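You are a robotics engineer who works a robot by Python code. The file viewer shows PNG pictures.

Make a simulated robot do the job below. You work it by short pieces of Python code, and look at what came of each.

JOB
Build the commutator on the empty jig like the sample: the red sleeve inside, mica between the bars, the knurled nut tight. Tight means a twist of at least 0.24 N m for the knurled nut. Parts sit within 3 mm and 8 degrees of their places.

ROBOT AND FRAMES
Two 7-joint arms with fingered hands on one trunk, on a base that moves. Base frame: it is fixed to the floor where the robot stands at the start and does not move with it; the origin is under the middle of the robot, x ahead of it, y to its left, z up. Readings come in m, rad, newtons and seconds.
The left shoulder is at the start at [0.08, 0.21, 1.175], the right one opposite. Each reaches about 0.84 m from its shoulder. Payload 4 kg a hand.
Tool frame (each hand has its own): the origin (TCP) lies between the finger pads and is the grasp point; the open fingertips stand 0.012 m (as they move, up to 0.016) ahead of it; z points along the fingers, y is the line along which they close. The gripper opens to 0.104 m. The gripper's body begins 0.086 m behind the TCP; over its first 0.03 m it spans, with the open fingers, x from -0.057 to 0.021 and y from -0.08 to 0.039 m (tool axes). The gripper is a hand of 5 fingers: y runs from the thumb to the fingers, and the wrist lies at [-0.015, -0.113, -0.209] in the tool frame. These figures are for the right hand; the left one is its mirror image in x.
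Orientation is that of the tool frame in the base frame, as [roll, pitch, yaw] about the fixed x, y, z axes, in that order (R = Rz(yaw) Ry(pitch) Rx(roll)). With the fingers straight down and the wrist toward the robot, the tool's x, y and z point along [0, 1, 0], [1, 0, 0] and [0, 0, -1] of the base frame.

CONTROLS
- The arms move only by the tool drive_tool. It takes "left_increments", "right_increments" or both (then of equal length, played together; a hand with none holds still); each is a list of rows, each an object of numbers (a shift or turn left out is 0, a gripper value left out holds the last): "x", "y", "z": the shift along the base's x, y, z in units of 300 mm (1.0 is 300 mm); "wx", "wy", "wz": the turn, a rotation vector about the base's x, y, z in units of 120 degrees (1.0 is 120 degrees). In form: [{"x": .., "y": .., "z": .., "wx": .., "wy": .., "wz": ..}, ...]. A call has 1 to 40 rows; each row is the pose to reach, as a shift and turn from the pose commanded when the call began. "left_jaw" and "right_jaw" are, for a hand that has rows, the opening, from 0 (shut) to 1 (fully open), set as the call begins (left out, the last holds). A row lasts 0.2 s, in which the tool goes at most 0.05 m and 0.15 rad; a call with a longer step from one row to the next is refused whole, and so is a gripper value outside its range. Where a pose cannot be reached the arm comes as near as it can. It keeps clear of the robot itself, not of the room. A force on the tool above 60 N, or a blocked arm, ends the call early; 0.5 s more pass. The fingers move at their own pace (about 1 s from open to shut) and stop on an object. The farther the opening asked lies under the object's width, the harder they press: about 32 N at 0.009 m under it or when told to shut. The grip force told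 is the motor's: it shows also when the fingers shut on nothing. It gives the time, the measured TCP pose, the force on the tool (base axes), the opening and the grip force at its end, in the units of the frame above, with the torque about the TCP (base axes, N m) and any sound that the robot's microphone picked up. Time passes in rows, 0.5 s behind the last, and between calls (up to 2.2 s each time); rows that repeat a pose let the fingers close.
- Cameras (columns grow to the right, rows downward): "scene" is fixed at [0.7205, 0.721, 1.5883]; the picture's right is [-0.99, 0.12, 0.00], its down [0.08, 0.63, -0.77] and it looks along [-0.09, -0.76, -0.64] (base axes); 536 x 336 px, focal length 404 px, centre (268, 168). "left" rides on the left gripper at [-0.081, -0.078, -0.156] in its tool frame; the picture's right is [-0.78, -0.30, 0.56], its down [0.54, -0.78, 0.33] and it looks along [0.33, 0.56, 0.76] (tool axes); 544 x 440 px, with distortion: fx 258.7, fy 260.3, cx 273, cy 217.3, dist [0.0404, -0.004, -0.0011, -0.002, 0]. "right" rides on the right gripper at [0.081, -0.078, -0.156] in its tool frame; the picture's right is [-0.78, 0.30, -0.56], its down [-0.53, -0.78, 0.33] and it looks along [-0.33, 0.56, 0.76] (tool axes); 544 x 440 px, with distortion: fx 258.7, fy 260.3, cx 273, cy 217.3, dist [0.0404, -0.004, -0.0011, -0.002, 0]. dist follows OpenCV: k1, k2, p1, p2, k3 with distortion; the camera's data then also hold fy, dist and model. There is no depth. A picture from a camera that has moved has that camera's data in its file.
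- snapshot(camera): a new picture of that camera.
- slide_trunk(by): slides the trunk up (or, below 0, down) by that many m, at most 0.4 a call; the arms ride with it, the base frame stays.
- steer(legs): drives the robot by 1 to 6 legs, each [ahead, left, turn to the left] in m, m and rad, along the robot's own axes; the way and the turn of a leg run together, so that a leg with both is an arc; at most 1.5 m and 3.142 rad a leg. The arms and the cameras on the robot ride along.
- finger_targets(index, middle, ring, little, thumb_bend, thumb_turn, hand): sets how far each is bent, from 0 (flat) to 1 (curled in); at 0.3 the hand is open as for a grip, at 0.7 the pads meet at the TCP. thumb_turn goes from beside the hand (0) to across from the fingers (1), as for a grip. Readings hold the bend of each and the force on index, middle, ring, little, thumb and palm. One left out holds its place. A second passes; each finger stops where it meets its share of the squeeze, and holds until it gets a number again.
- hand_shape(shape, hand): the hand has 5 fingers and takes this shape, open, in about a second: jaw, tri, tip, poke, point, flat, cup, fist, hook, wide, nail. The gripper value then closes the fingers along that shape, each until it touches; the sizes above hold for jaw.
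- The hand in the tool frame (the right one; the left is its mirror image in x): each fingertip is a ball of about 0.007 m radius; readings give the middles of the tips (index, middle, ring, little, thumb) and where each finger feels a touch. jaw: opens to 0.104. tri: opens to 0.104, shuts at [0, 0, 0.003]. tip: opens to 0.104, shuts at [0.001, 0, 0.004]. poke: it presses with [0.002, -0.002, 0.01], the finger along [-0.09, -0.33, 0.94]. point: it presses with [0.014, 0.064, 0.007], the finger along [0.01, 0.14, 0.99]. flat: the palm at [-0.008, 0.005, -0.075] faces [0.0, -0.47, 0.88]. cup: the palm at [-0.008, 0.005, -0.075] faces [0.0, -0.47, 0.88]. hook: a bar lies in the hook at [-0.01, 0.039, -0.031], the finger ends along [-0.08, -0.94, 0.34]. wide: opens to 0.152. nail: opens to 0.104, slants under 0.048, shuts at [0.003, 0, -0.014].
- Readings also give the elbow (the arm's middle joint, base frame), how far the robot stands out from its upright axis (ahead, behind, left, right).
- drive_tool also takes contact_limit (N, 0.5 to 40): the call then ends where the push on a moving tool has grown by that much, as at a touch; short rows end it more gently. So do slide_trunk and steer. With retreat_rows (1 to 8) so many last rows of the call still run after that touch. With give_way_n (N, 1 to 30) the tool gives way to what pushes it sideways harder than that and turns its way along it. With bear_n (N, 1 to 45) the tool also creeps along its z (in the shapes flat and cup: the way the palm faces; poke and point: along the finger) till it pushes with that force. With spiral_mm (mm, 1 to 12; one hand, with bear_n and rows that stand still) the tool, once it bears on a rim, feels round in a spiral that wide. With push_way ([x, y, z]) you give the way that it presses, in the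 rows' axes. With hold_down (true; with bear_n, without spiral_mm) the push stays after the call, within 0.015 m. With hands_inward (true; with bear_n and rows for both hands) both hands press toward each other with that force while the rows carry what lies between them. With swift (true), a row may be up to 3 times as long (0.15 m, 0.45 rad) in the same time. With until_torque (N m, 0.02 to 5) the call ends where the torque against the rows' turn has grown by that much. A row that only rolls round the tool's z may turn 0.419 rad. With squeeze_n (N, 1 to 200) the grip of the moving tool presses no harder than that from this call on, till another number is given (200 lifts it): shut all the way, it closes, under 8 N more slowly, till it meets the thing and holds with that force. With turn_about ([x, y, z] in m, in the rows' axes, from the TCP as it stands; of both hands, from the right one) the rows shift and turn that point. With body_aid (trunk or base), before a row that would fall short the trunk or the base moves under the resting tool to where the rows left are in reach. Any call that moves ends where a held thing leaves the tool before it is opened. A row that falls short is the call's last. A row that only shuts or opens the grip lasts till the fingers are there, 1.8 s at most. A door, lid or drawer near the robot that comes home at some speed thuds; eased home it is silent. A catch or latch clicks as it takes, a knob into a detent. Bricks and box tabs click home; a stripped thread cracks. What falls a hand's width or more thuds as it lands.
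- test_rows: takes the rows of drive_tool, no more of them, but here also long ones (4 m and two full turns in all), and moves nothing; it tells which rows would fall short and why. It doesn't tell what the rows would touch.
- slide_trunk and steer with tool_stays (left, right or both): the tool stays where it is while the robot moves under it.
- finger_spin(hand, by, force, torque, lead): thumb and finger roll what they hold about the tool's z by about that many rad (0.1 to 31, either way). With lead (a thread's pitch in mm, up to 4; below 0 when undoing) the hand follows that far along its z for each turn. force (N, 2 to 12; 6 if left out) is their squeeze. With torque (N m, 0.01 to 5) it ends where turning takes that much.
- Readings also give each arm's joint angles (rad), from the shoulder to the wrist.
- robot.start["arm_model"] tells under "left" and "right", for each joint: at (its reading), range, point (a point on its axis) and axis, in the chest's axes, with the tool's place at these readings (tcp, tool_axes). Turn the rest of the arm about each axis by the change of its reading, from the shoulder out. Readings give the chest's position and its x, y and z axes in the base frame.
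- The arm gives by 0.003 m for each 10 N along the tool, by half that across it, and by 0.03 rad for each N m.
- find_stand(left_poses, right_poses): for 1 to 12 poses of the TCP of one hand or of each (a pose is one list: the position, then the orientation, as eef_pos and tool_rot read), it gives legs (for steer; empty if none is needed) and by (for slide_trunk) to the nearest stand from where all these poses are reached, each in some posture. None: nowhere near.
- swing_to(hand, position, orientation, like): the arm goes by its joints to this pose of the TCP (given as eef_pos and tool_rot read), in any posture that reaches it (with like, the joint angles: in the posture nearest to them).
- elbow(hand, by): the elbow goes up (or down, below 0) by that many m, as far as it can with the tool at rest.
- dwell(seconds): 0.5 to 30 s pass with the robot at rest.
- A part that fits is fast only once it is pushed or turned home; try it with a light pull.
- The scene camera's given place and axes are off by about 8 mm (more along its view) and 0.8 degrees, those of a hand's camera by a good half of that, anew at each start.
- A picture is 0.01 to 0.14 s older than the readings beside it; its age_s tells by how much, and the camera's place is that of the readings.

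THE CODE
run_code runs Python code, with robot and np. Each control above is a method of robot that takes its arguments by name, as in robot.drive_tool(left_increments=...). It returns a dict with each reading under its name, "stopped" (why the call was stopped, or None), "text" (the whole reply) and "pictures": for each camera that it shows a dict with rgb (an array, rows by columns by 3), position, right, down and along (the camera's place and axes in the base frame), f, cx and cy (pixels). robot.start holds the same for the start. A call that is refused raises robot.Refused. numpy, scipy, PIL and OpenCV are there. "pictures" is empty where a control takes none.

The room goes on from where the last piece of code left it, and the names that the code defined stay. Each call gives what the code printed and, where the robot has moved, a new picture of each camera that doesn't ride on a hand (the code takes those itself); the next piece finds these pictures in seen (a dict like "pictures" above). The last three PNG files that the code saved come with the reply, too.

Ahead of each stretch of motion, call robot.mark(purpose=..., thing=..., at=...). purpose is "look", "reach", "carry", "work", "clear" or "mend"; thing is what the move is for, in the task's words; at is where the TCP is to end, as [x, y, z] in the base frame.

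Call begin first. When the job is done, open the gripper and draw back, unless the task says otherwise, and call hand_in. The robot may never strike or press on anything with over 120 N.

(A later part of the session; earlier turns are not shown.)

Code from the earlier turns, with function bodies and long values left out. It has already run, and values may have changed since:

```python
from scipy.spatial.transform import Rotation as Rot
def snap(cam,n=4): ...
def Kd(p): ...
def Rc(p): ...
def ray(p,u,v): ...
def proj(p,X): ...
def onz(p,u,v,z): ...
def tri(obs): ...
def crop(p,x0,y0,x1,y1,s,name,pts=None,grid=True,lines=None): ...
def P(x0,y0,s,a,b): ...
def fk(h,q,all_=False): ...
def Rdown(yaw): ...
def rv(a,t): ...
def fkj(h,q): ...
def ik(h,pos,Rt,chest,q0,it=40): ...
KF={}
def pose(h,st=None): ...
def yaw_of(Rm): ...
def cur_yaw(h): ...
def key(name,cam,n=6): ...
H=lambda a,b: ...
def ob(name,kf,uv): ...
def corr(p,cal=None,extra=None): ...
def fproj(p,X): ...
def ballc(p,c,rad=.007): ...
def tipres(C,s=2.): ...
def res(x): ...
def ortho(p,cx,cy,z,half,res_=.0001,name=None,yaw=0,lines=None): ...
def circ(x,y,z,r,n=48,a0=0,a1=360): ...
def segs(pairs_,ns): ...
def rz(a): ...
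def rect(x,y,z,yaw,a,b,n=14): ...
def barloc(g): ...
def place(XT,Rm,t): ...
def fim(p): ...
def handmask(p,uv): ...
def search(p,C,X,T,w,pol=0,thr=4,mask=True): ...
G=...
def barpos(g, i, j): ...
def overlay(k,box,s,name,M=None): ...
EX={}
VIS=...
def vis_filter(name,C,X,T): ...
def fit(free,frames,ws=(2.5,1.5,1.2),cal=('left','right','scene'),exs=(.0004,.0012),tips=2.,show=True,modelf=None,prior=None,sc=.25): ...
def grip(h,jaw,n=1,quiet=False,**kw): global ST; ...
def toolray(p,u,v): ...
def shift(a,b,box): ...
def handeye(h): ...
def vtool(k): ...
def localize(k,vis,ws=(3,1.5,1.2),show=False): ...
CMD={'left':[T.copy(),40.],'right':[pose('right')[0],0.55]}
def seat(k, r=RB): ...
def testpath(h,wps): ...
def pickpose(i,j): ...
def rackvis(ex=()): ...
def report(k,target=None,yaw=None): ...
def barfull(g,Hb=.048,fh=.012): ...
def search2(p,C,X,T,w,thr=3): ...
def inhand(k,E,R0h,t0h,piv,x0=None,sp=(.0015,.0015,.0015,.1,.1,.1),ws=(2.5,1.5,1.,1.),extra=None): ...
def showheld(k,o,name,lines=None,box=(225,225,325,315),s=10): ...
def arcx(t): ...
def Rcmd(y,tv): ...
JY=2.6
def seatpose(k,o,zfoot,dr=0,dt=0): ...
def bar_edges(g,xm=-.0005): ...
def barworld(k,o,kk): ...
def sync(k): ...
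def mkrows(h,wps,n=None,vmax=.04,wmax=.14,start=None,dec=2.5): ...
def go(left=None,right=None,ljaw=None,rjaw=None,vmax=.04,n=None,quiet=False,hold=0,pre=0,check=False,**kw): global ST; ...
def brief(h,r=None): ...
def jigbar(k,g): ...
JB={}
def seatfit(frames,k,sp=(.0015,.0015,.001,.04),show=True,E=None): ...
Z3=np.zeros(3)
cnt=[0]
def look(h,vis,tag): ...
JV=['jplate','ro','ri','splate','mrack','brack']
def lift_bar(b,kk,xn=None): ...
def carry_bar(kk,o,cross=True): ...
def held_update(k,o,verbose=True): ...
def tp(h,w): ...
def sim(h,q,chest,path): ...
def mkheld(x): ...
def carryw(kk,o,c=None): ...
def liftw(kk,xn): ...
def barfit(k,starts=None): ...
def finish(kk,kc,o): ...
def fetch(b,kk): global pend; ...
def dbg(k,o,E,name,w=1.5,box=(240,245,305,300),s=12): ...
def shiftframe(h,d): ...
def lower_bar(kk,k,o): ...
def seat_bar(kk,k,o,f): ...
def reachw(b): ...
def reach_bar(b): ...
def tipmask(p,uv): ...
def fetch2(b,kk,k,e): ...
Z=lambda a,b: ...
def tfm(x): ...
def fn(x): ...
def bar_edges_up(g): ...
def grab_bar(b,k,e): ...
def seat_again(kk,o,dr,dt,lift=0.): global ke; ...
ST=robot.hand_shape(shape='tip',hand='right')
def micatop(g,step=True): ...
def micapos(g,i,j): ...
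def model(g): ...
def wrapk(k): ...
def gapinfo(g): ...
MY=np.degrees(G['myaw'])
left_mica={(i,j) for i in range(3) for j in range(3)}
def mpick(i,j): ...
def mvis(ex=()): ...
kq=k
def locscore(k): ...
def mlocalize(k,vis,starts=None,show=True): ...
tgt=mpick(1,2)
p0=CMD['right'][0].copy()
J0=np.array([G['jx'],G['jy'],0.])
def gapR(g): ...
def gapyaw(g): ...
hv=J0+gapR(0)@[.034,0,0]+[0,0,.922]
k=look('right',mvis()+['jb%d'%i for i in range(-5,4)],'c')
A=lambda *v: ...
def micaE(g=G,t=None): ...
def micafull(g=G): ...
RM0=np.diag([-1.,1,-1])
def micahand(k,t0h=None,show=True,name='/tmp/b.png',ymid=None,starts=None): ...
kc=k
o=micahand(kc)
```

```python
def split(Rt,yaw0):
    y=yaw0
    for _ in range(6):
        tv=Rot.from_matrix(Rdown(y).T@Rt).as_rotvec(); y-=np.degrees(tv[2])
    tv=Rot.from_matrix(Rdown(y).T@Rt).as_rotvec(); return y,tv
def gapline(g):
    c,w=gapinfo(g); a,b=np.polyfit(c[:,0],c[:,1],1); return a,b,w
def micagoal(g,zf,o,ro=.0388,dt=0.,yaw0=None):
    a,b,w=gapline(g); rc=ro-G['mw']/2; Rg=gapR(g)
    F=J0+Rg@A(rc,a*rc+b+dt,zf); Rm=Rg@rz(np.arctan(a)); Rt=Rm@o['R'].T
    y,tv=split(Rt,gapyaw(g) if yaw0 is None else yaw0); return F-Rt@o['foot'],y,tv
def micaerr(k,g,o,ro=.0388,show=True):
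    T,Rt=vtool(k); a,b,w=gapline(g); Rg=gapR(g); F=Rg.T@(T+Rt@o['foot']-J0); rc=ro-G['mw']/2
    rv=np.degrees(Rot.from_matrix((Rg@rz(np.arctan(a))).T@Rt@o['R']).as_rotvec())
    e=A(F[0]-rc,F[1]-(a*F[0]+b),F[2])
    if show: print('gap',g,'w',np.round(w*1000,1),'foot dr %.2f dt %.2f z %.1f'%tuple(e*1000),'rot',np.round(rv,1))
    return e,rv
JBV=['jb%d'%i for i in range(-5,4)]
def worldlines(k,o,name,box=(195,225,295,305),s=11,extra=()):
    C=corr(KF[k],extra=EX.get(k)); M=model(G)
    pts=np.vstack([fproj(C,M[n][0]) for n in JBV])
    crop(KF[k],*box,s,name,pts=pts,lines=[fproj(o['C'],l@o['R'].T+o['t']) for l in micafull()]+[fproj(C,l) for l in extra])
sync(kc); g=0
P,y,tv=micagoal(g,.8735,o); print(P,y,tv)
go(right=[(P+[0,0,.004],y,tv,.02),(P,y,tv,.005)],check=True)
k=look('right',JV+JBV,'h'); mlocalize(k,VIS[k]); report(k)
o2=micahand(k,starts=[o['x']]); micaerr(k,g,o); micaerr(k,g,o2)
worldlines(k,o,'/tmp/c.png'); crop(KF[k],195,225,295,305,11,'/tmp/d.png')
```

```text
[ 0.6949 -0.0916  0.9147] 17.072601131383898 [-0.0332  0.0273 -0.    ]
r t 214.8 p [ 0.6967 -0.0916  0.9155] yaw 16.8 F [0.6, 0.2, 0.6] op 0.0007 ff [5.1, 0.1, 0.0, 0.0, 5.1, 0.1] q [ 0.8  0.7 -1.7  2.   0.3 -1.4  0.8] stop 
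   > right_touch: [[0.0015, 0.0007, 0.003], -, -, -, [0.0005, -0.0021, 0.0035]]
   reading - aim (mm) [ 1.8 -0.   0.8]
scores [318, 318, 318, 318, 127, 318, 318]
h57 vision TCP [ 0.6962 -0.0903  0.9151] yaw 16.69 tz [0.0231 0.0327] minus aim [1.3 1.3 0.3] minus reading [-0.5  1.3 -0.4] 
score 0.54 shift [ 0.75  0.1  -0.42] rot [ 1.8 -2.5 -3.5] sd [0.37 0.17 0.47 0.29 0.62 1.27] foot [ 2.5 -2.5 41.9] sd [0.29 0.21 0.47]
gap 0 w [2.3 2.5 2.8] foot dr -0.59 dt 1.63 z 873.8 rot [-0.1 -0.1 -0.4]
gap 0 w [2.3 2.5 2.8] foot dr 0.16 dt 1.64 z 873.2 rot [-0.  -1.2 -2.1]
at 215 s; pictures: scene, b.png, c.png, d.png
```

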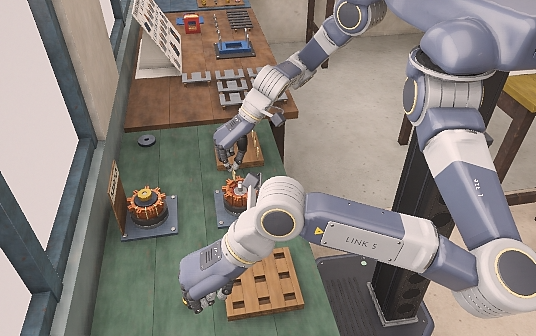

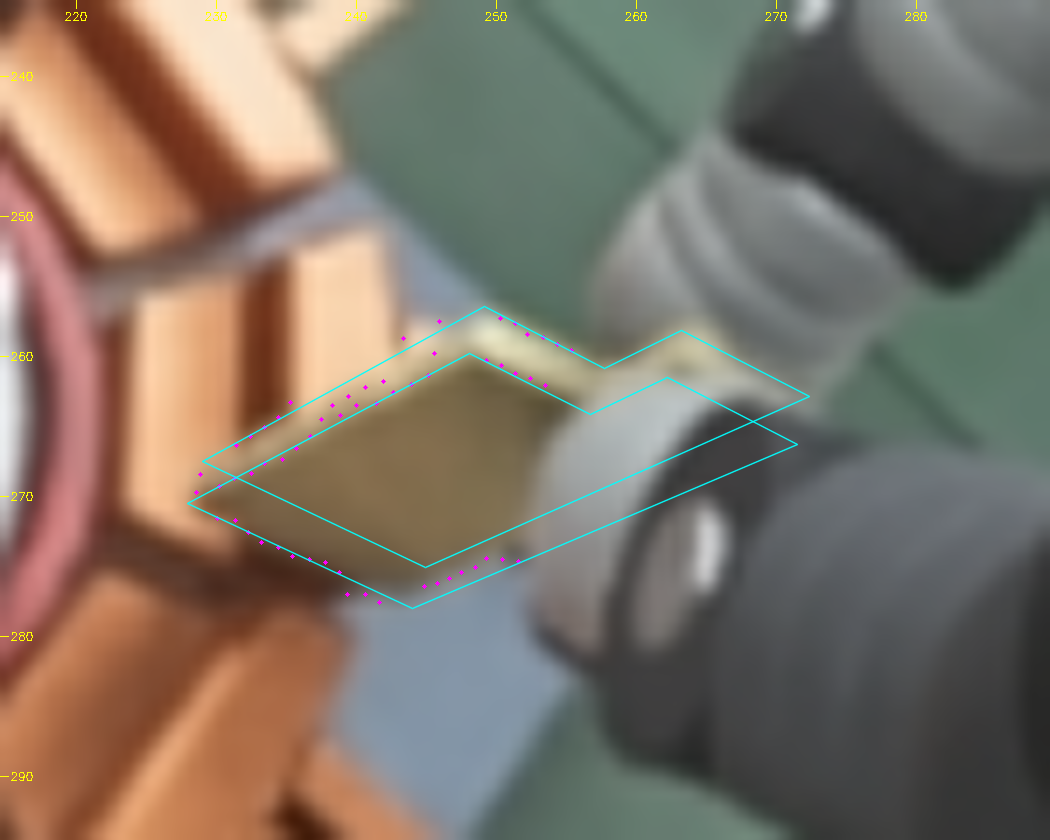

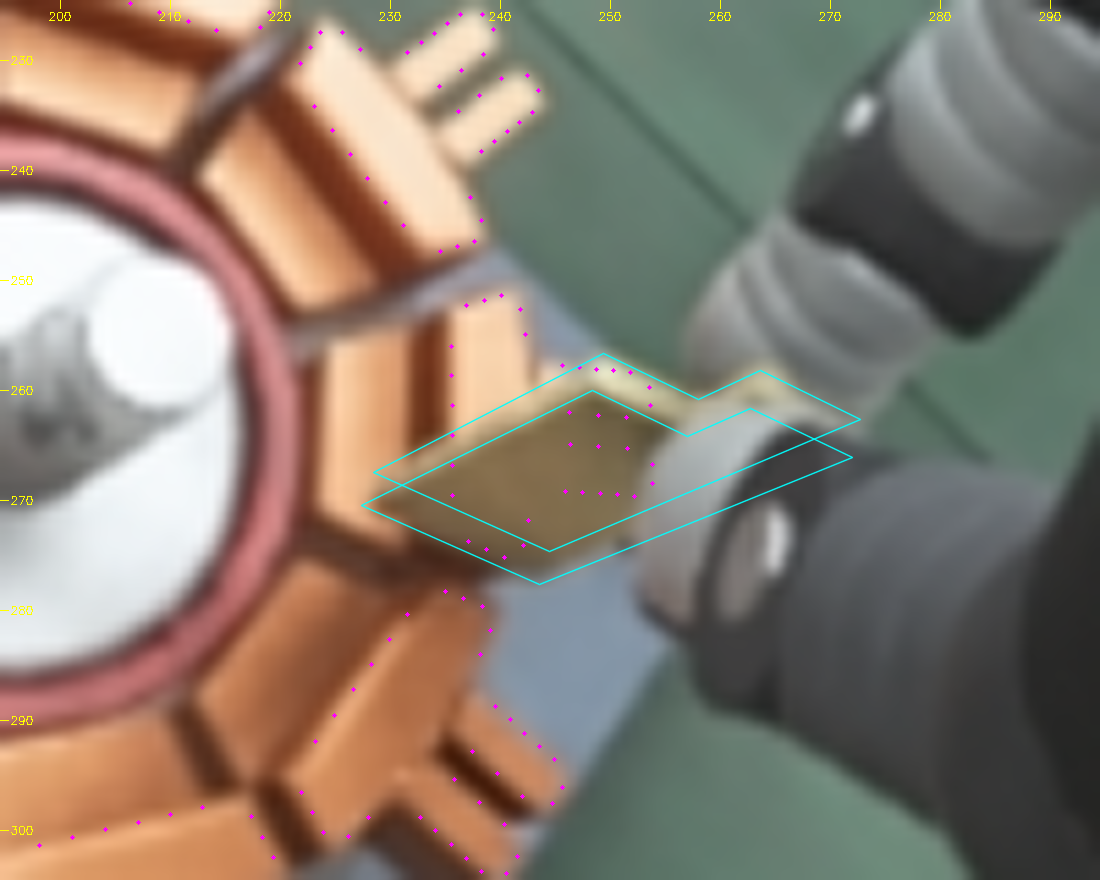

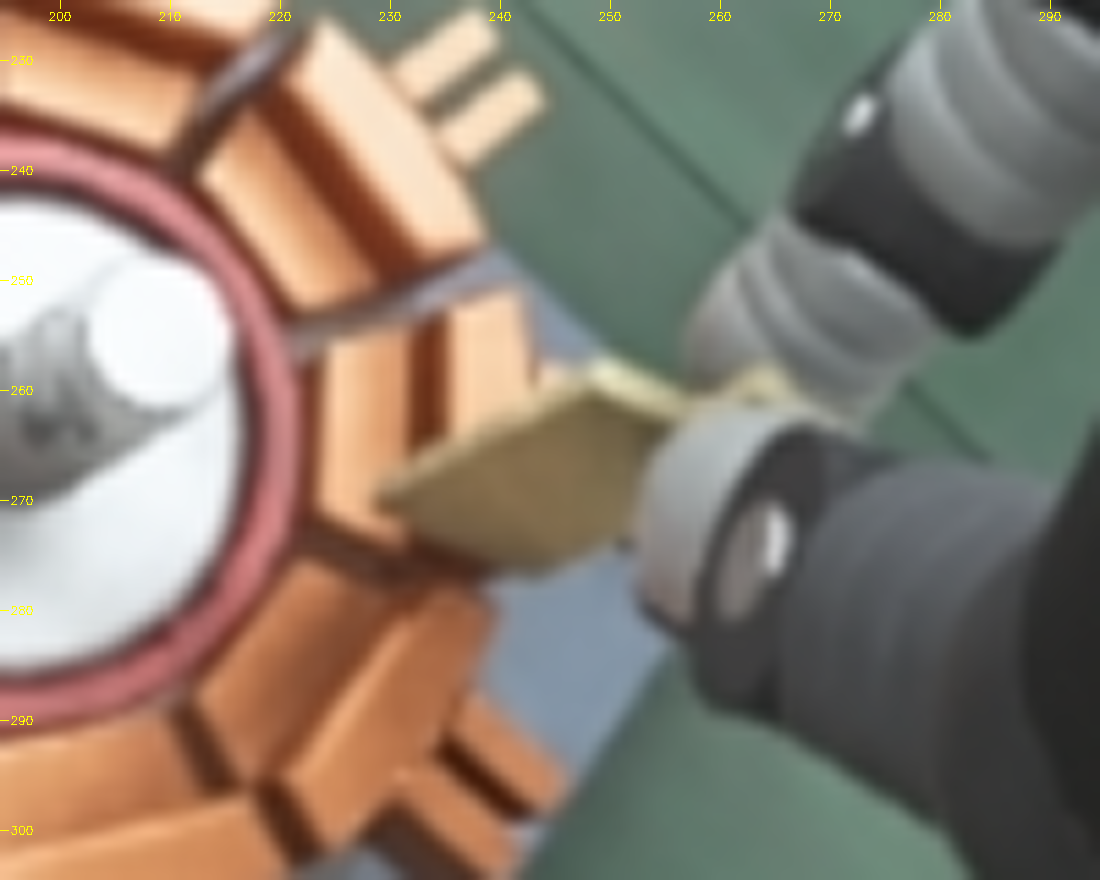

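```python
def micastep(k,g,o,zf,ro=.0388,dt=0.,rot=True):
    """next aim, from the measured error in picture k"""
    T,Rt=vtool(k); P,y,tv=micagoal(g,zf,o,ro,dt,yaw0=CMD['right'][1]); Rg=Rcmd(y,tv); Rc_=Rcmd(CMD['right'][1],CMD['right'][2])
    if rot: Rn=Rg@Rt.T@Rc_; y,tv=split(Rn,y); dP=P-T
    else: y,tv=CMD['right'][1],CMD['right'][2]; dP=P+Rg@o['foot']-Rt@o['foot']-T
    return CMD['right'][0]+dP,y,tv
sync(k)
P,y,tv=micastep(k,g,o,.8722,rot=False)
go(right=[(P,y,tv,.002)])
k=look('right',JV+JBV,'h'); mlocalize(k,VIS[k],starts=[(0,0,0),tuple(vtool(k)[0]-KF[k]['T'])]); report(k)
micaerr(k,g,o)
worldlines(k,o,'/tmp/c.png',box=(210,245,270,295),s=18)
```

```text
r t 215.6 p [ 0.6952 -0.0934  0.9132] yaw 16.8 F [0.2, -0.3, 0.0] op 0.0007 ff [5.0, 0.0, 0.0, 0.0, 5.0, 0.0] q [ 0.9  0.7 -1.7  2.   0.3 -1.3  0.8] stop 
   > right_touch: [[0.0012, 0.0001, 0.0026], -, -, -, [0.0009, -0.0023, 0.0029]]
   reading - aim (mm) [ 0.3 -2.  -0.2]
scores [323, 323]
h58 vision TCP [ 0.6954 -0.0913  0.913 ] yaw 16.71 tz [0.0237 0.0333] minus aim [ 0.5  0.1 -0.5] minus reading [ 0.2  2.1 -0.2] 
gap 0 w [2.3 2.5 2.8] foot dr 0.05 dt 0.54 z 871.7 rot [-0.1 -0.1 -0.3]
at 216 s; pictures: scene, c.png
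```

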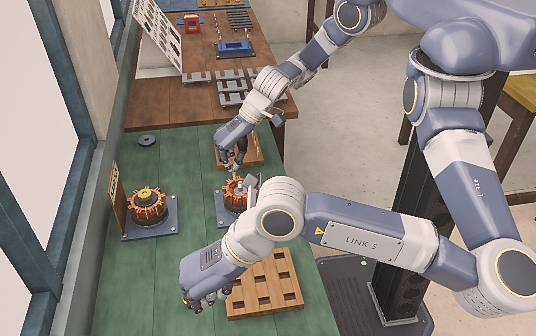

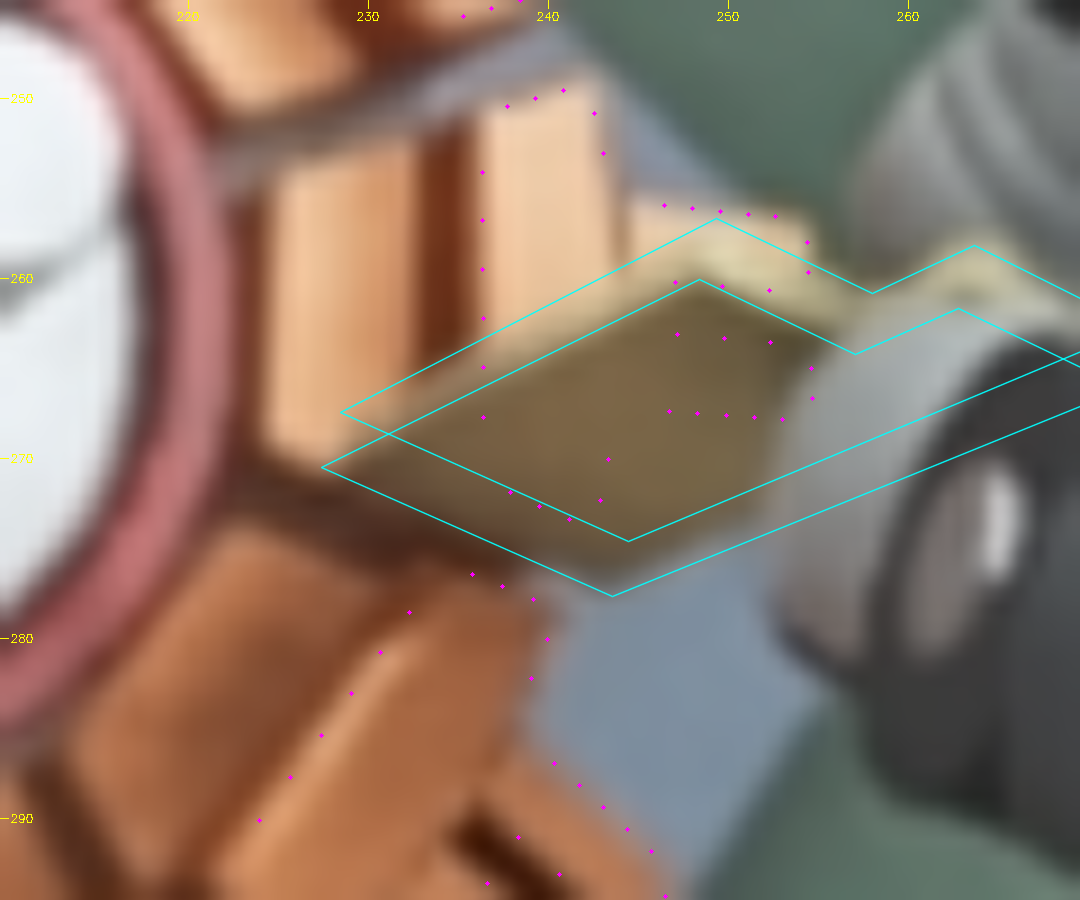

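```python
sync(k)
P1,y,tv=micastep(k,g,o,.8712,rot=False,dt=-.0001)
P2=P1+[0,0,-.005]; P3=P1+[0,0,.8425-.8712]-gapR(g)@A(.0003,0,0)
go(right=[(P1,y,tv,.0006),(P2,y,tv,.0016),(P3,y,tv,.004)],contact_limit=2.5)
print(ST['right_fingertips'])
k=look('right',JV+JBV,'i'); mlocalize(k,VIS[k]); report(k)
micaerr(k,g,o)
worldlines(k,o,'/tmp/c.png'); crop(KF[k],195,225,295,305,11,'/tmp/d.png')
```

```text
r t 218.6 p [ 0.6948 -0.093   0.8852] yaw 16.8 F [0.2, 0.3, -0.3] op 0.0007 ff [5.2, 0.1, 0.0, 0.1, 5.1, 0.0] q [ 0.9  0.6 -1.8  2.   0.2 -1.3  0.8] stop 
   > right_touch: [[0.0005, 0.0004, 0.0043], -, -, -, [0.0012, -0.0015, 0.0036]]
   reading - aim (mm) [ 0.2 -1.8  1.5]
[[0.002, 0.0051, 0.0041], [-0.0076, -0.002, -0.0583], [-0.0248, -0.004, -0.066], [-0.0371, -0.0045, -0.0704], [0.0006, -0.0081, 0.0017]]
scores [269, 269, 269, 269, 268, 269, 269]
i59 vision TCP [ 0.6943 -0.0921  0.8847] yaw 16.75 tz [0.0235 0.0332] minus aim [-0.4 -0.9  0.9] minus reading [-0.5  0.9 -0.5] 
gap 0 w [2.3 2.5 2.8] foot dr 0.35 dt -0.79 z 843.4 rot [-0.1 -0.1 -0.3]
at 219 s; pictures: scene, c.png, d.png
```

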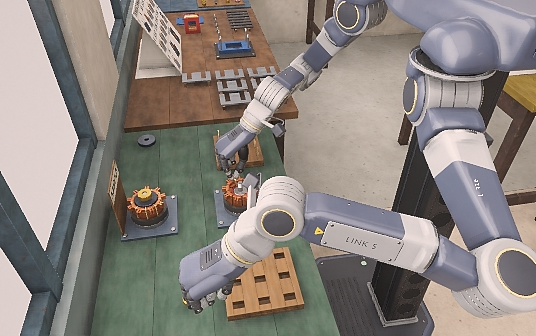

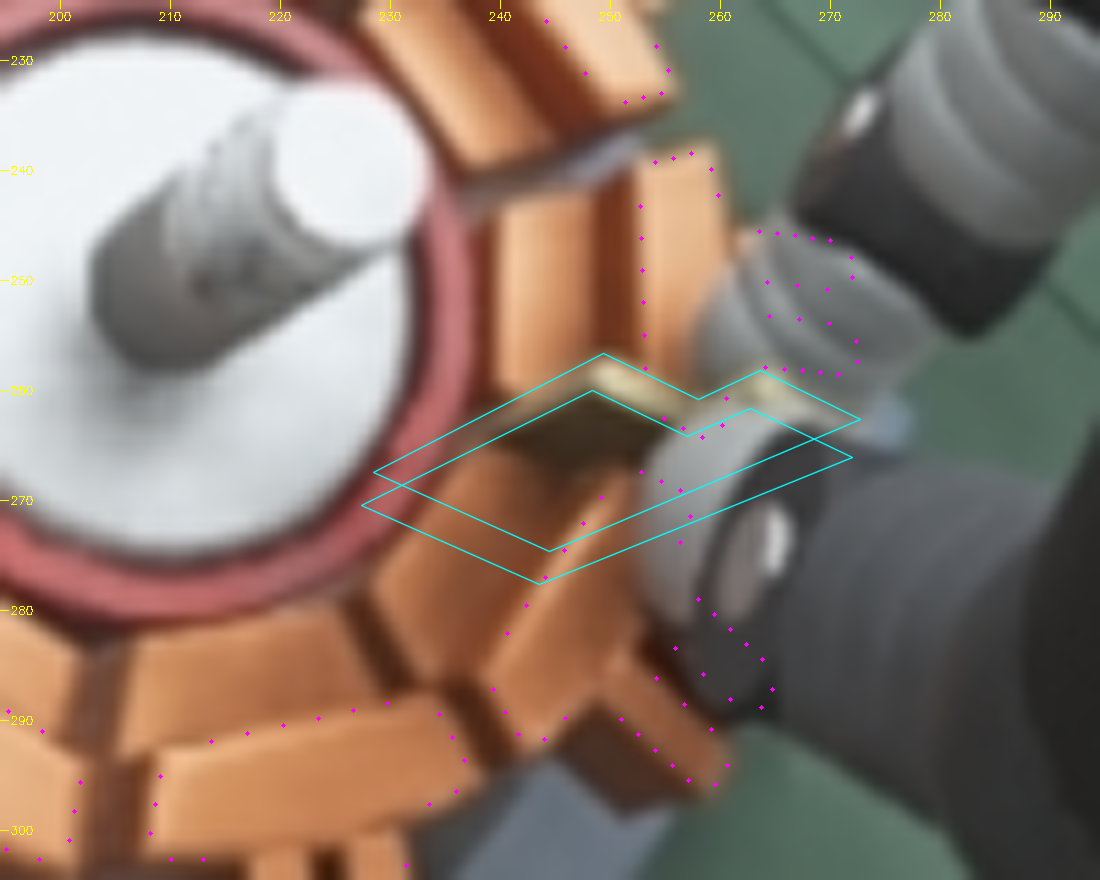

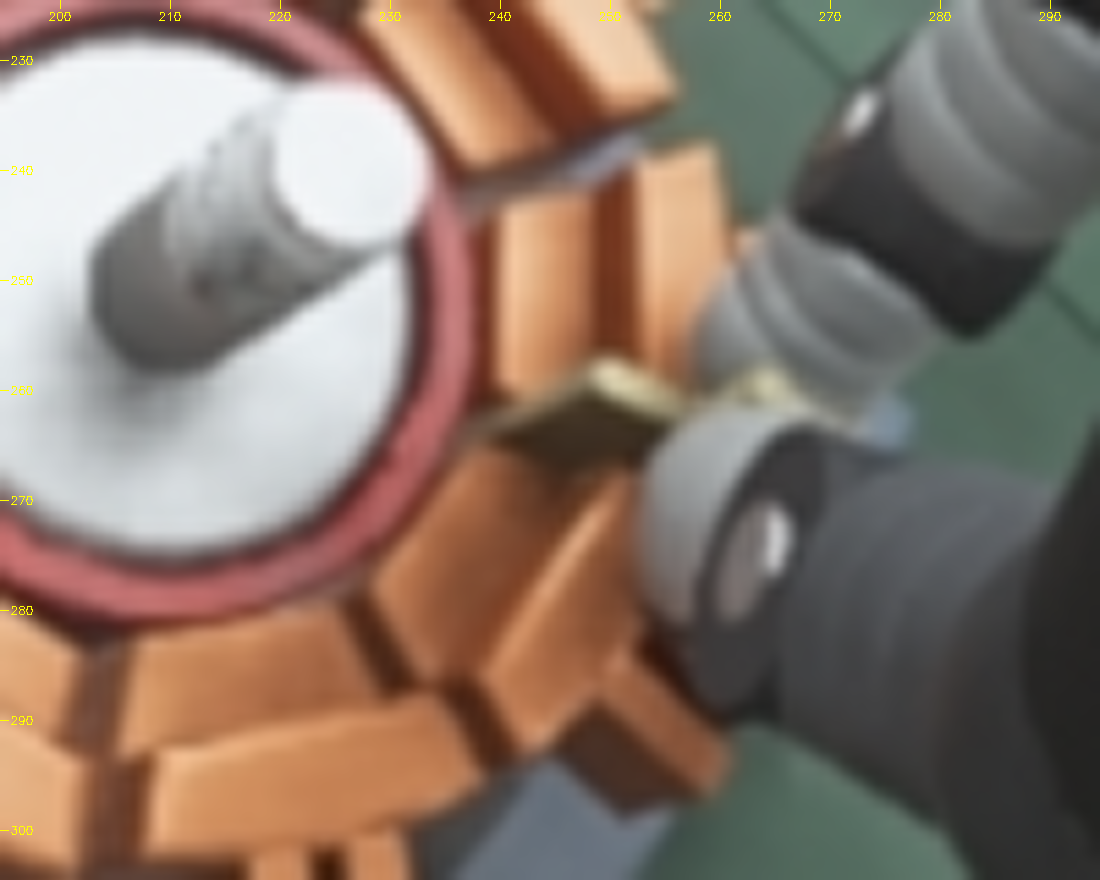

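```python
sync(k)
P1,y,tv=micastep(k,g,o,.8425,ro=.0383,rot=False,dt=-.0003)
go(right=[(P1,y,tv,.002)],contact_limit=2.5)
robot.mark(purpose='clear',thing='mica',at=list(map(float,P1+[0,0,.01])))
go(right=[(P1+[0,0,.0005],y,tv,.002)],rjaw=.14,hold=2)
k=look('right',JV+JBV,'i'); mlocalize(k,VIS[k]); report(k)
def micalines(g,ztop=.871,ro=.0383):
    a,b,w=gapline(g); Rg=gapR(g); return [l@(Rg@rz(np.arctan(a))).T+J0+Rg@A(ro,a*ro+b,ztop) for l in micafull()]
C=corr(KF[k],extra=EX[k])
crop(KF[k],195,225,295,305,11,'/tmp/c.png',lines=[fproj(C,l[:4]) for l in micalines(g)]); crop(KF[k],195,225,295,305,11,'/tmp/d.png')
```

```text
r t 219.2 p [ 0.6949 -0.0925  0.8842] yaw 16.7 F [0.5, 0.2, 1.0] op 0.0007 ff [5.2, 0.0, 0.0, 0.0, 6.5, 0.0] q [ 0.9  0.6 -1.8  2.   0.2 -1.3  0.8] stop 
   > right_touch: [[0.0015, 0.0, 0.0041], -, -, -, [0.0015, -0.004, 0.0056]]
   reading - aim (mm) [ 0.5 -1.4  0.5]
r t 221.1 p [ 0.6941 -0.092   0.8851] yaw 16.7 F [-0.26, 0.36, 0.83] op 0.0147 ff [0.1, 0.0, 0.0, 0.1, 1.2, 0.0] q [ 0.9  0.6 -1.8  2.   0.2 -1.3  0.8] stop 
   > right_touch: [-, -, -, -, [0.0034, -0.0183, 0.0116]]
   reading - aim (mm) [-0.3 -0.9  0.9]
scores [256, 253, 256, 256, 255, 256, 256]
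i60 vision TCP [ 0.6941 -0.0905  0.8844] yaw 16.73 tz [0.0232 0.0337] minus aim [-0.3  0.6  0.1] minus reading [ 0.   1.5 -0.7]
at 221 s; pictures: scene, c.png, d.png
```

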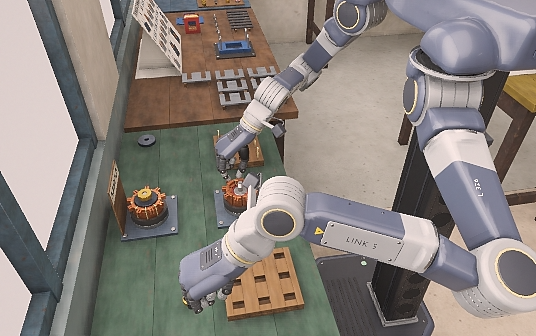

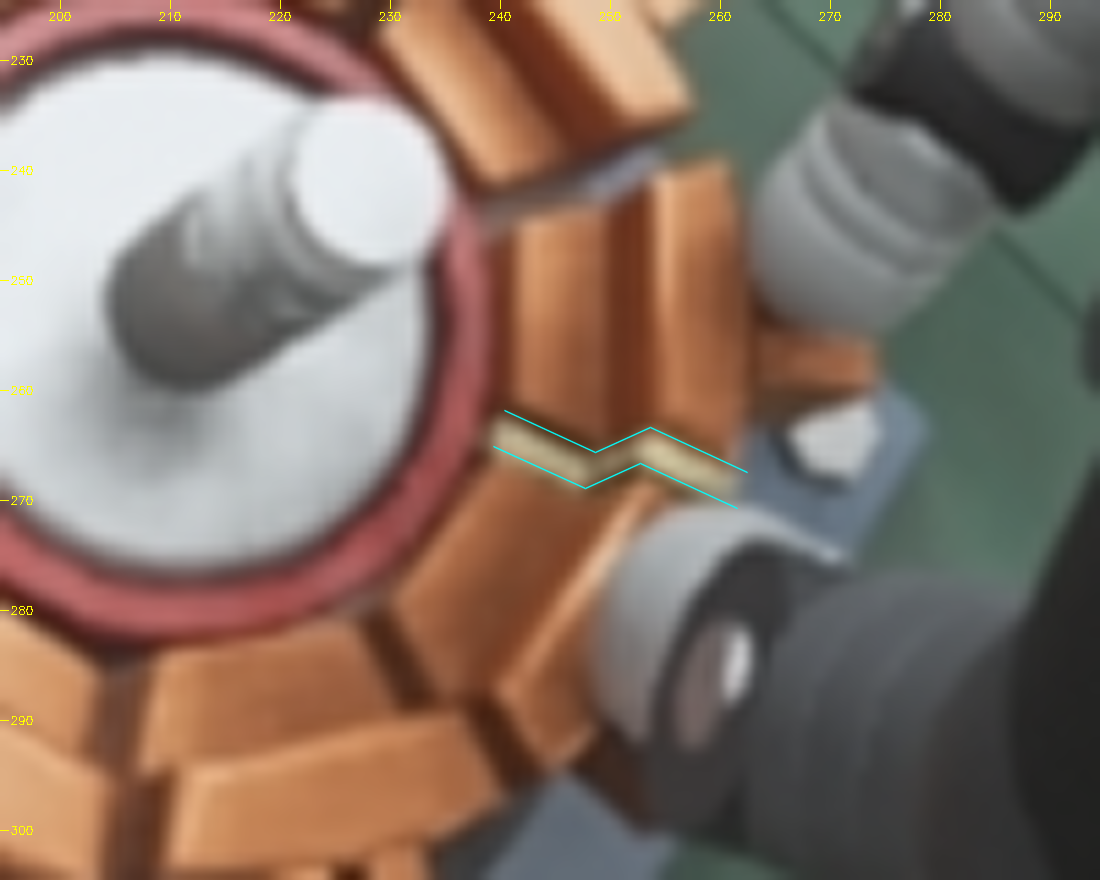

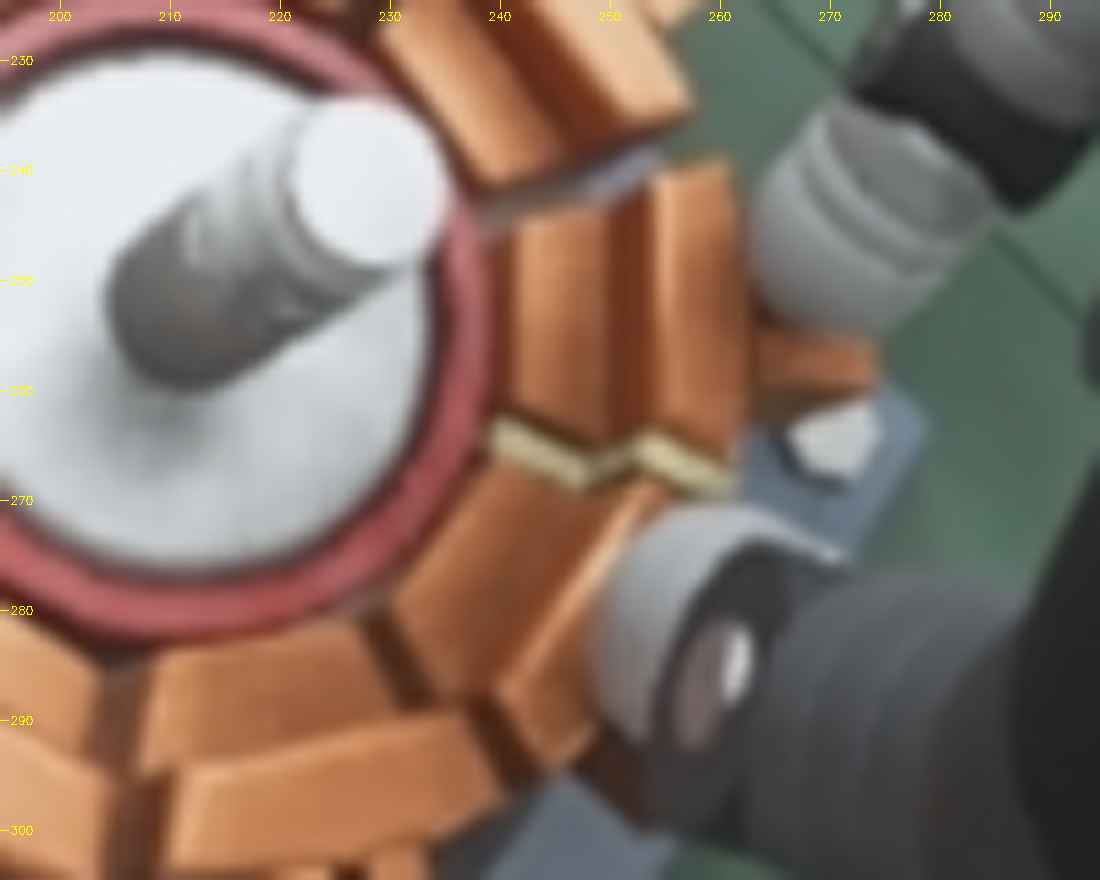

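```python
sync(k); donegaps=[0]; o_first=o
for g,yw in [(-1,None),(-2,None),(-3,None),(5,-137.4),(1,None),(2,None),(3,None),(4,None),(5,None)]:
    P,y,tv=micagoal(g,.8735,o,yaw0=yw)
    w=[(CMD['right'][0]+[0,0,.05],CMD['right'][1]),(P+[0,0,.03],y,tv),(P-[0,0,.03],y,tv)]
    print(g,round(y,1),tp('right',w))
```

```text
-1 -22.0 ['every row is in reach']
-2 -62.2 ['every row is in reach']
-3 -101.7 ['every row is in reach']
5 -141.8 ['every row is in reach']
1 56.3 ['every row is in reach']
2 96.9 ['every row is in reach']
3 136.4 ['every row is in reach']
4 176.5 ['every row is in reach']
5 218.2 ['every row is in reach']
at 221 s; pictures: scene
```

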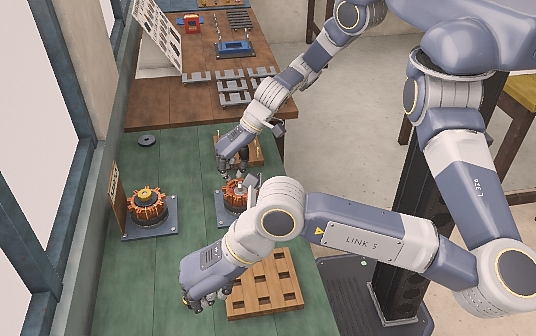

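```python
LASTOFF=[np.zeros(3)]
def look2(vis,tag,wide=False):
    cnt[0]+=1; k='%s%d'%(tag,cnt[0]); key(k,'right'); d=LASTOFF[0]
    st=[tuple(d),(0,0,0),tuple(CMD['right'][0]-KF[k]['T'])]+[tuple(d*.5+e) for e in np.vstack([np.eye(3),-np.eye(3)])*.0017]
    mlocalize(k,vis,starts=st); T,Rt=report(k); LASTOFF[0]=T-KF[k]['T']; return k
def mica_reach(i,j):
    tgt=mpick(i,j); p0,y0,t0=CMD['right']; up=A(p0[0],p0[1],max(p0[2]+.012,.908)); ab=tgt+[0,0,.03]
    robot.mark(purpose='reach',thing='mica',at=list(map(float,tgt)))
    mid=(up+ab)/2; mid[2]=.922; q=up*.8+ab*.2; q[2]=.922
    go(right=[(up,y0,t0,.014),(q,y0*.78+MY*.22,t0*.7,.04),(mid,y0*.42+MY*.58,t0*.3,.04),(ab,MY,Z3,.04),(tgt,MY,Z3,.01)],rjaw=.2,check=True)
    k=look2(mvis(),'q'); print('minus target',np.round((vtool(k)[0]-tgt)*1000,1)); overlay(k,(200,200,340,330),7,'/tmp/a.png'); return k
def mica_pinch(k,i,j):
    sync(k); tgt=mpick(i,j)
    go(right=[(tgt,MY)],rjaw=0.0,squeeze_n=6,hold=5)
    print(ST['right_fingertips'][0],ST['right_fingertips'][4],ST['right_grasp_force'])
k=mica_reach(0,2)
```

```text
r t 223.9 p [ 0.6139 -0.2536  0.8502] yaw 2.6 F [0.2, 0.1, -0.1] op 0.0209 ff [0.1, 0.1, 0.1, 0.0, 0.1, 0.0] q [ 1.6  1.  -2.4  2.2  0.1 -1.   1.1] stop 
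   reading - aim (mm) [ 1.7 -2.3 -0.6]
scores [92, 92, 92, 90, 92, 92, 92, 92, 92]
q61 vision TCP [ 0.6126 -0.2523  0.8506] yaw 2.63 tz [-0.0001 -0.0054] minus aim [ 0.3 -1.  -0.2] minus reading [-1.3  1.3  0.4] 
minus target [ 0.3 -1.  -0.2]
at 224 s; pictures: scene, a.png
```

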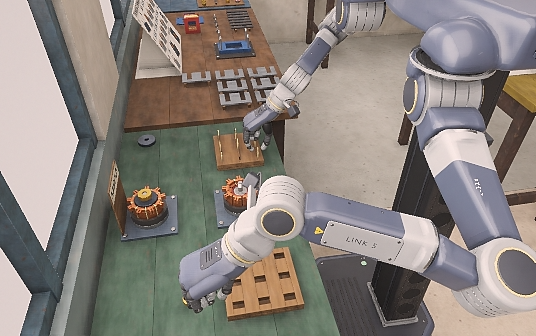

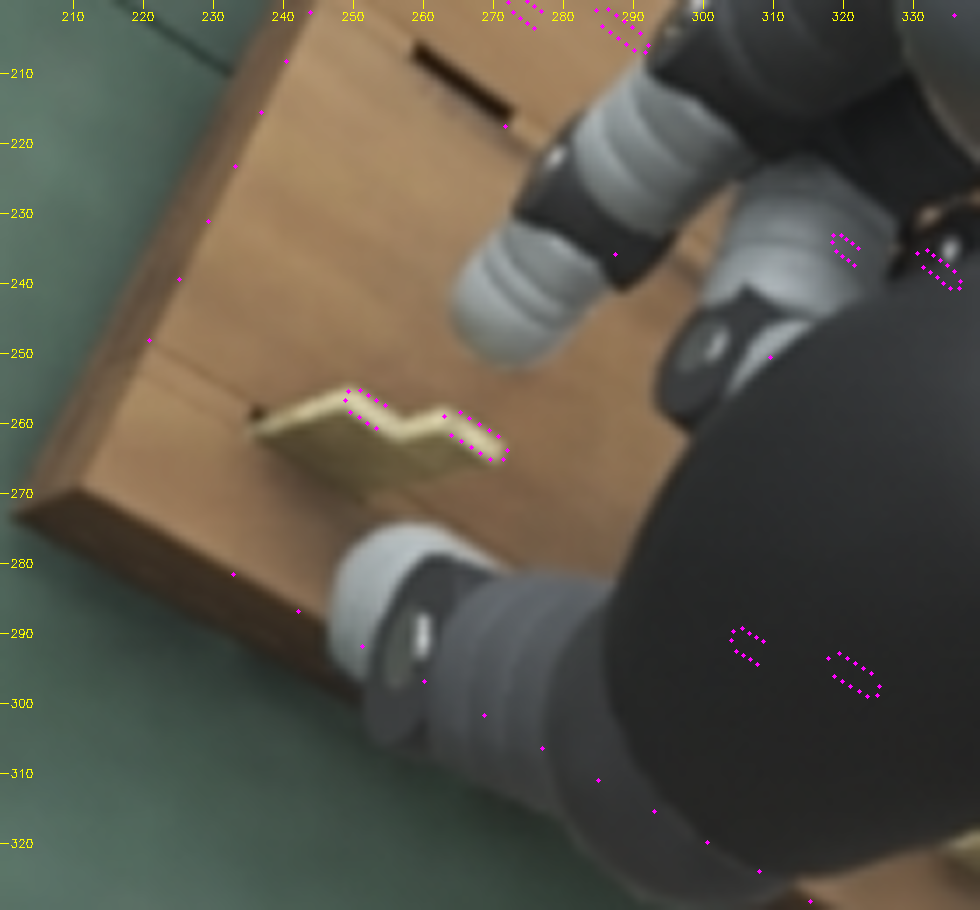

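```python
def mica_lift(i,j,g,mid,ymid):
    p0=CMD['right'][0].copy(); left_mica.discard((i,j)); mid=A(*mid)
    robot.mark(purpose='carry',thing='mica',at=list(map(float,J0+gapR(g)@A(.034,0,.886))))
    w=[(p0+[0,0,.016],MY,Z3,.008)]
    if j==2: w+=[(p0+[0,0,.05]+(mid-p0)*[.12,.12,0],MY+(ymid-MY)*.1,Z3,.025)]
    else: w+=[(p0+[0,0,.054]+(mid-p0)*[.03,.03,0],MY+(ymid-MY)*.06,Z3,.025),(A(*(p0*.65+mid*.35)[:2],.922),MY+(ymid-MY)*.4,Z3,.035)]
    go(right=w+[(mid,ymid,Z3,.035)],check=True)
    print(ST['right_fingertips'][0],ST['right_fingertips'][4],ST['right_grasp_force'])
    k=look2(mvis()+JBV,'c'); o=micahand(k); return k,o
def seats(fr,g):
    for s in (wrapk(g),wrapk(g+1)): seatfit(fr,s)
mica_pinch(k,0,2); g=-1
kc,o=mica_lift(0,2,g,(.655,-.14,.925),-14.)
print(JB[-1],JB[0]); seats([kc],g)
overlay(kc,(80,120,260,300),6,'/tmp/a.png')
```

```text
r t 225.5 p [ 0.6128 -0.2523  0.8498] yaw 2.6 F [0.23, 0.1, 0.14] op 0.0 ff [5.6, 0.1, 0.1, 0.0, 5.4, 0.0] q [ 1.6  1.  -2.4  2.2  0.1 -1.   1.1] stop 
   > right_touch: [[0.0016, 0.0026, 0.0037], -, -, -, [0.001, 0.001, 0.0026]]
   reading - aim (mm) [ 0.6 -1.  -1. ]
[0.0006, 0.0078, 0.0036] [0.0003, -0.005, 0.0024] 6.1
r t 227.8 p [ 0.655  -0.1418  0.9242] yaw -13.9 F [1.0, 0.3, 0.3] op 0.0 ff [5.7, 0.1, 0.1, 0.0, 5.8, 0.1] q [ 0.8  0.6 -1.7  2.2  0.  -1.8  1.3] stop 
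   > right_touch: [[0.0011, 0.0034, 0.0044], -, -, -, [0.001, -0.0008, 0.0039]]
   reading - aim (mm) [ 0.  -1.8 -0.8]
[0.0021, 0.0074, 0.0039] [0.0003, -0.005, 0.0024] 5.6
scores [372, 372, 372, 372, 372, 372, 372, 372, 372]
c62 vision TCP [ 0.6545 -0.1391  0.9248] yaw -14.02 tz [-0.0021  0.0014] minus aim [-0.5  0.9 -0.2] minus reading [-0.5  2.7  0.6] 
score 0.81 shift [-0.04  0.24 -0.95] rot [ 3.1 -0.8 -7.4] sd [0.31 0.18 0.45 0.29 0.53 0.88] foot [ 2.8 -0.7 41.3] sd [0.25 0.21 0.45]
[-0.0009 -0.0001 -0.      0.0075] [-0.0005  0.     -0.      0.013 ]
seat -1 top: dr -0.9 dt -0.0 dz -0.1 turn -0.5 n 25
seat 0 top: dr -0.5 dt -0.1 dz 0.0 turn 0.7 n 28
at 228 s; pictures: scene, b.png, a.png
```

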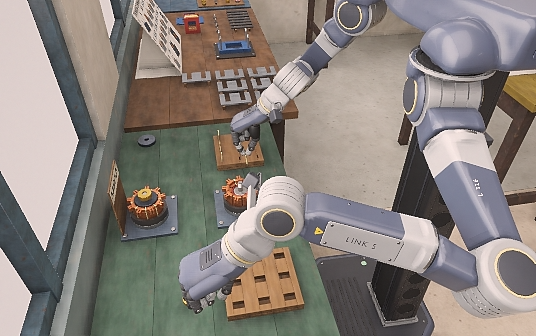

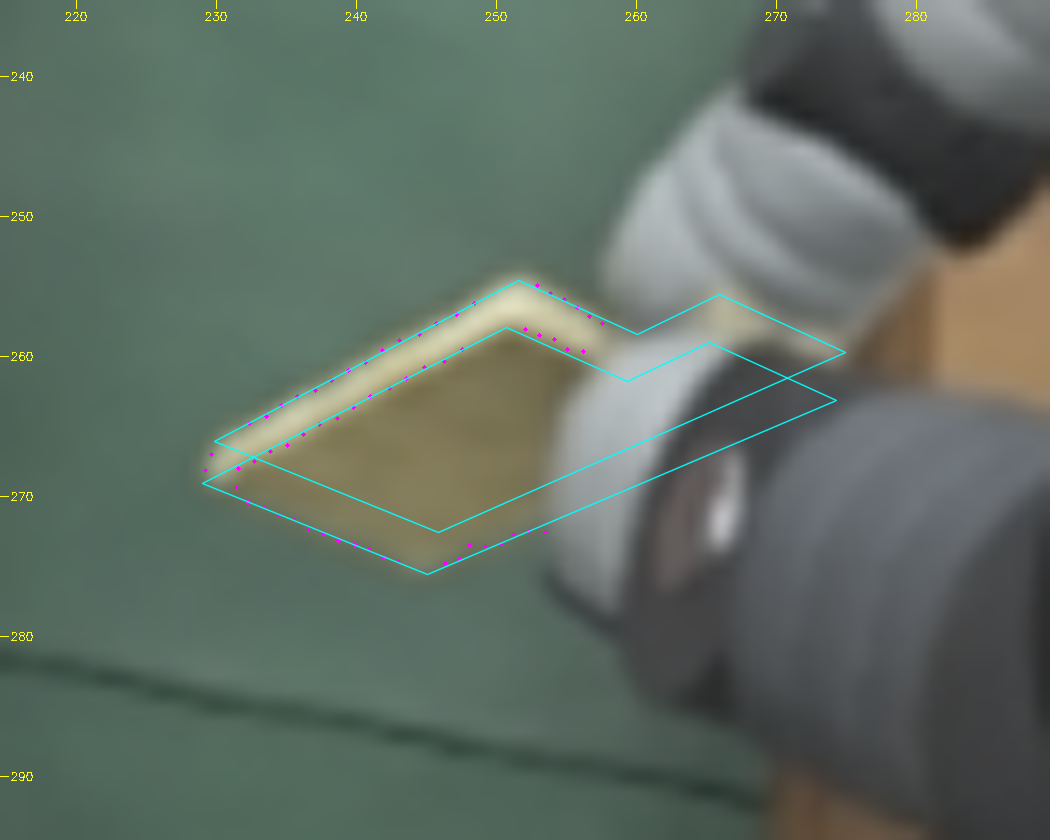

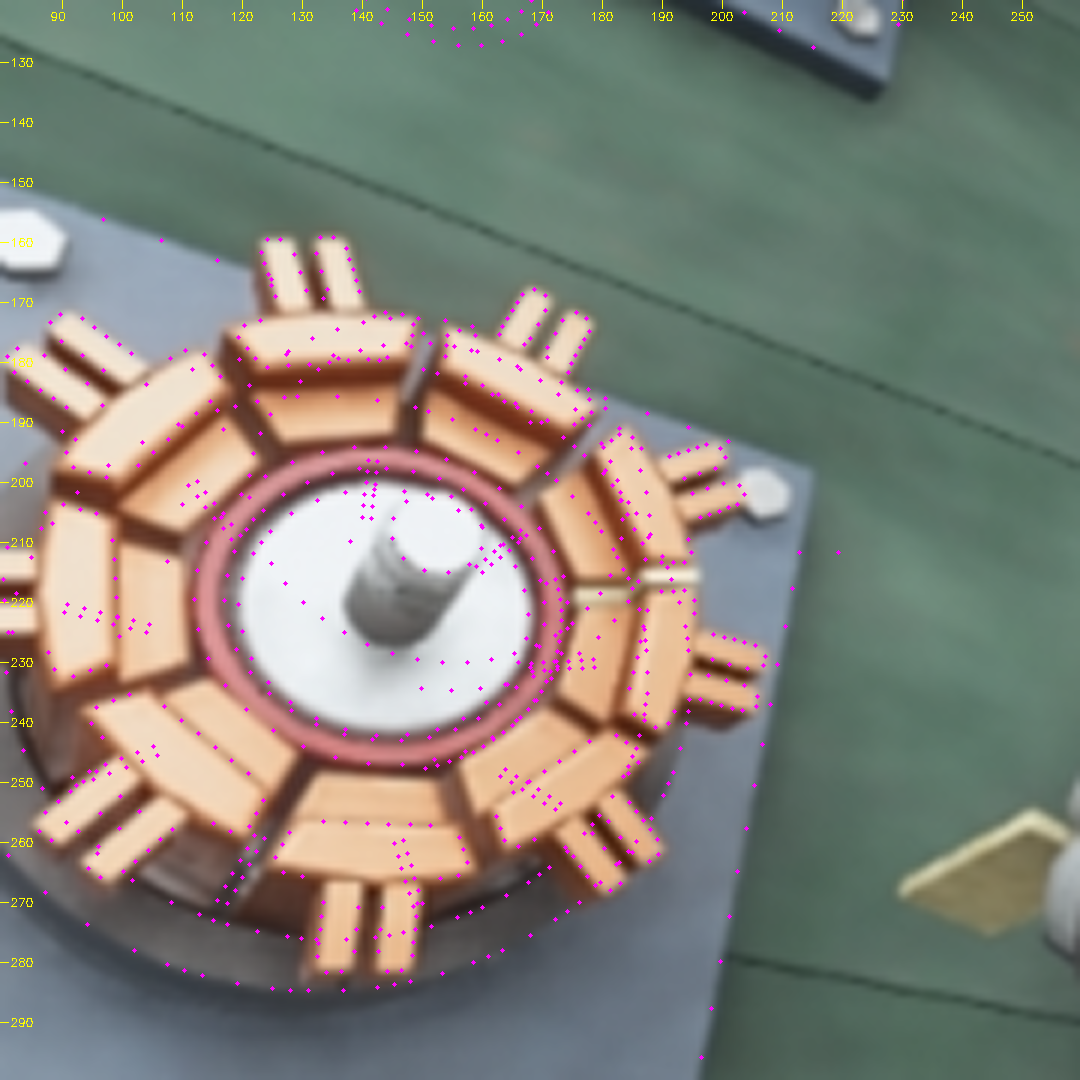

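```python
def tipsame(k,kc):
    d=(KF[k]['tips']-KF[kc]['tips'])[[0,4]]
    if np.abs(d).max()>.00025: print('TIPS MOVED',np.round(d*1000,1))
    return np.abs(d).max()<=.00025
def mica_hover(kc,g,o,via=(),yaw0=None,zf=.8732):
    sync(kc); P,y,tv=micagoal(g,zf,o,yaw0=yaw0)
    go(right=list(via)+[(P+[0,0,.005],y,tv,.02),(P,y,tv,.004)],check=True)
    k=look2(JV+JBV,'h'); tipsame(k,kc); e,rv=micaerr(k,g,o); worldlines(k,o,'/tmp/c.png'); return k,e
def mica_near(k,g,o,zf=.8721):
    sync(k); P,y,tv=micastep(k,g,o,zf,rot=False)
    go(right=[(P,y,tv,.002)])
    k=look2(JV+JBV,'h'); tipsame(k,kc); e,rv=micaerr(k,g,o); worldlines(k,o,'/tmp/c.png',box=(210,240,280,295),s=15); return k,e
def mica_in(k,g,o,zt=.8865):
    sync(k); P1,y,tv=micastep(k,g,o,.8713,rot=False)
    P2=P1+[0,0,-.005]; P3=P1-gapR(g)@A(.0005,0,0); P3[2]=zt
    go(right=[(P1,y,tv,.0006),(P2,y,tv,.0016),(P3,y,tv,.0045)],contact_limit=2.5)
    st=ST['stopped']; k=look2(JV+JBV,'i'); same=tipsame(k,kc); e,rv=micaerr(k,g,o); worldlines(k,o,'/tmp/c.png'); return k,(not st) and e[2]<.848
def mica_release(k,g):
    sync(k); P,y,tv=CMD['right']
    robot.mark(purpose='clear',thing='mica',at=list(map(float,P+[0,0,.02])))
    go(right=[(P,y,tv,.002)],rjaw=.2)
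    k=look2(JV+JBV,'i'); C=corr(KF[k],extra=EX[k])
    crop(KF[k],195,225,295,305,11,'/tmp/d.png',lines=[fproj(C,l[:4]) for l in micalines(g)]); sync(k); donegaps.append(g); return k
k,e=mica_hover(kc,g,o)
if abs(e[1])>.0005 or abs(e[0])>.001: k,e=mica_near(k,g,o)
```

```text
r t 229.4 p [ 0.6697 -0.0921  0.914 ] yaw -24.7 F [0.1, 0.2, 0.8] op 0.0 ff [5.7, 0.0, 0.1, 0.0, 5.7, 0.1] q [ 0.4  0.6 -1.5  2.  -0.1 -1.9  1.5] stop 
   > right_touch: [[0.0012, 0.003, 0.004], -, -, -, [0.0011, 0.0, 0.0037]]
   reading - aim (mm) [ 1.4 -0.8 -0.5]
scores [292, 292, 292, 292, 293, 292, 293, 293, 292]
h63 vision TCP [ 0.6695 -0.0908  0.9141] yaw -24.73 tz [ 0.0543 -0.0067] minus aim [ 1.2  0.6 -0.3] minus reading [-0.2  1.3  0.1] 
gap -1 w [2.1 2.  1.8] foot dr -0.85 dt 0.94 z 872.9 rot [-0.  -0.1  0. ]
r t 230.1 p [ 0.668  -0.0931  0.9149] yaw -24.7 F [0.1, 0.1, -0.1] op 0.0 ff [5.7, 0.0, 0.0, 0.1, 5.7, 0.0] q [ 0.4  0.6 -1.5  2.  -0.1 -1.9  1.5] stop 
   > right_touch: [[0.0015, 0.0032, 0.0037], -, -, -, [0.0008, -0.0004, 0.0034]]
   reading - aim (mm) [-0.3 -1.8  1.5]
scores [290, 290, 290, 290, 290, 290, 290, 170, 290]
h64 vision TCP [ 0.6682 -0.0914  0.9135] yaw -24.73 tz [ 0.0546 -0.0053] minus aim [-0.1 -0.1  0.1] minus reading [ 0.2  1.7 -1.4] 
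gap -1 w [2.1 2.  1.8] foot dr 0.10 dt -0.10 z 872.2 rot [-0.   0.   0.1]
at 230 s; pictures: scene, c.png
```

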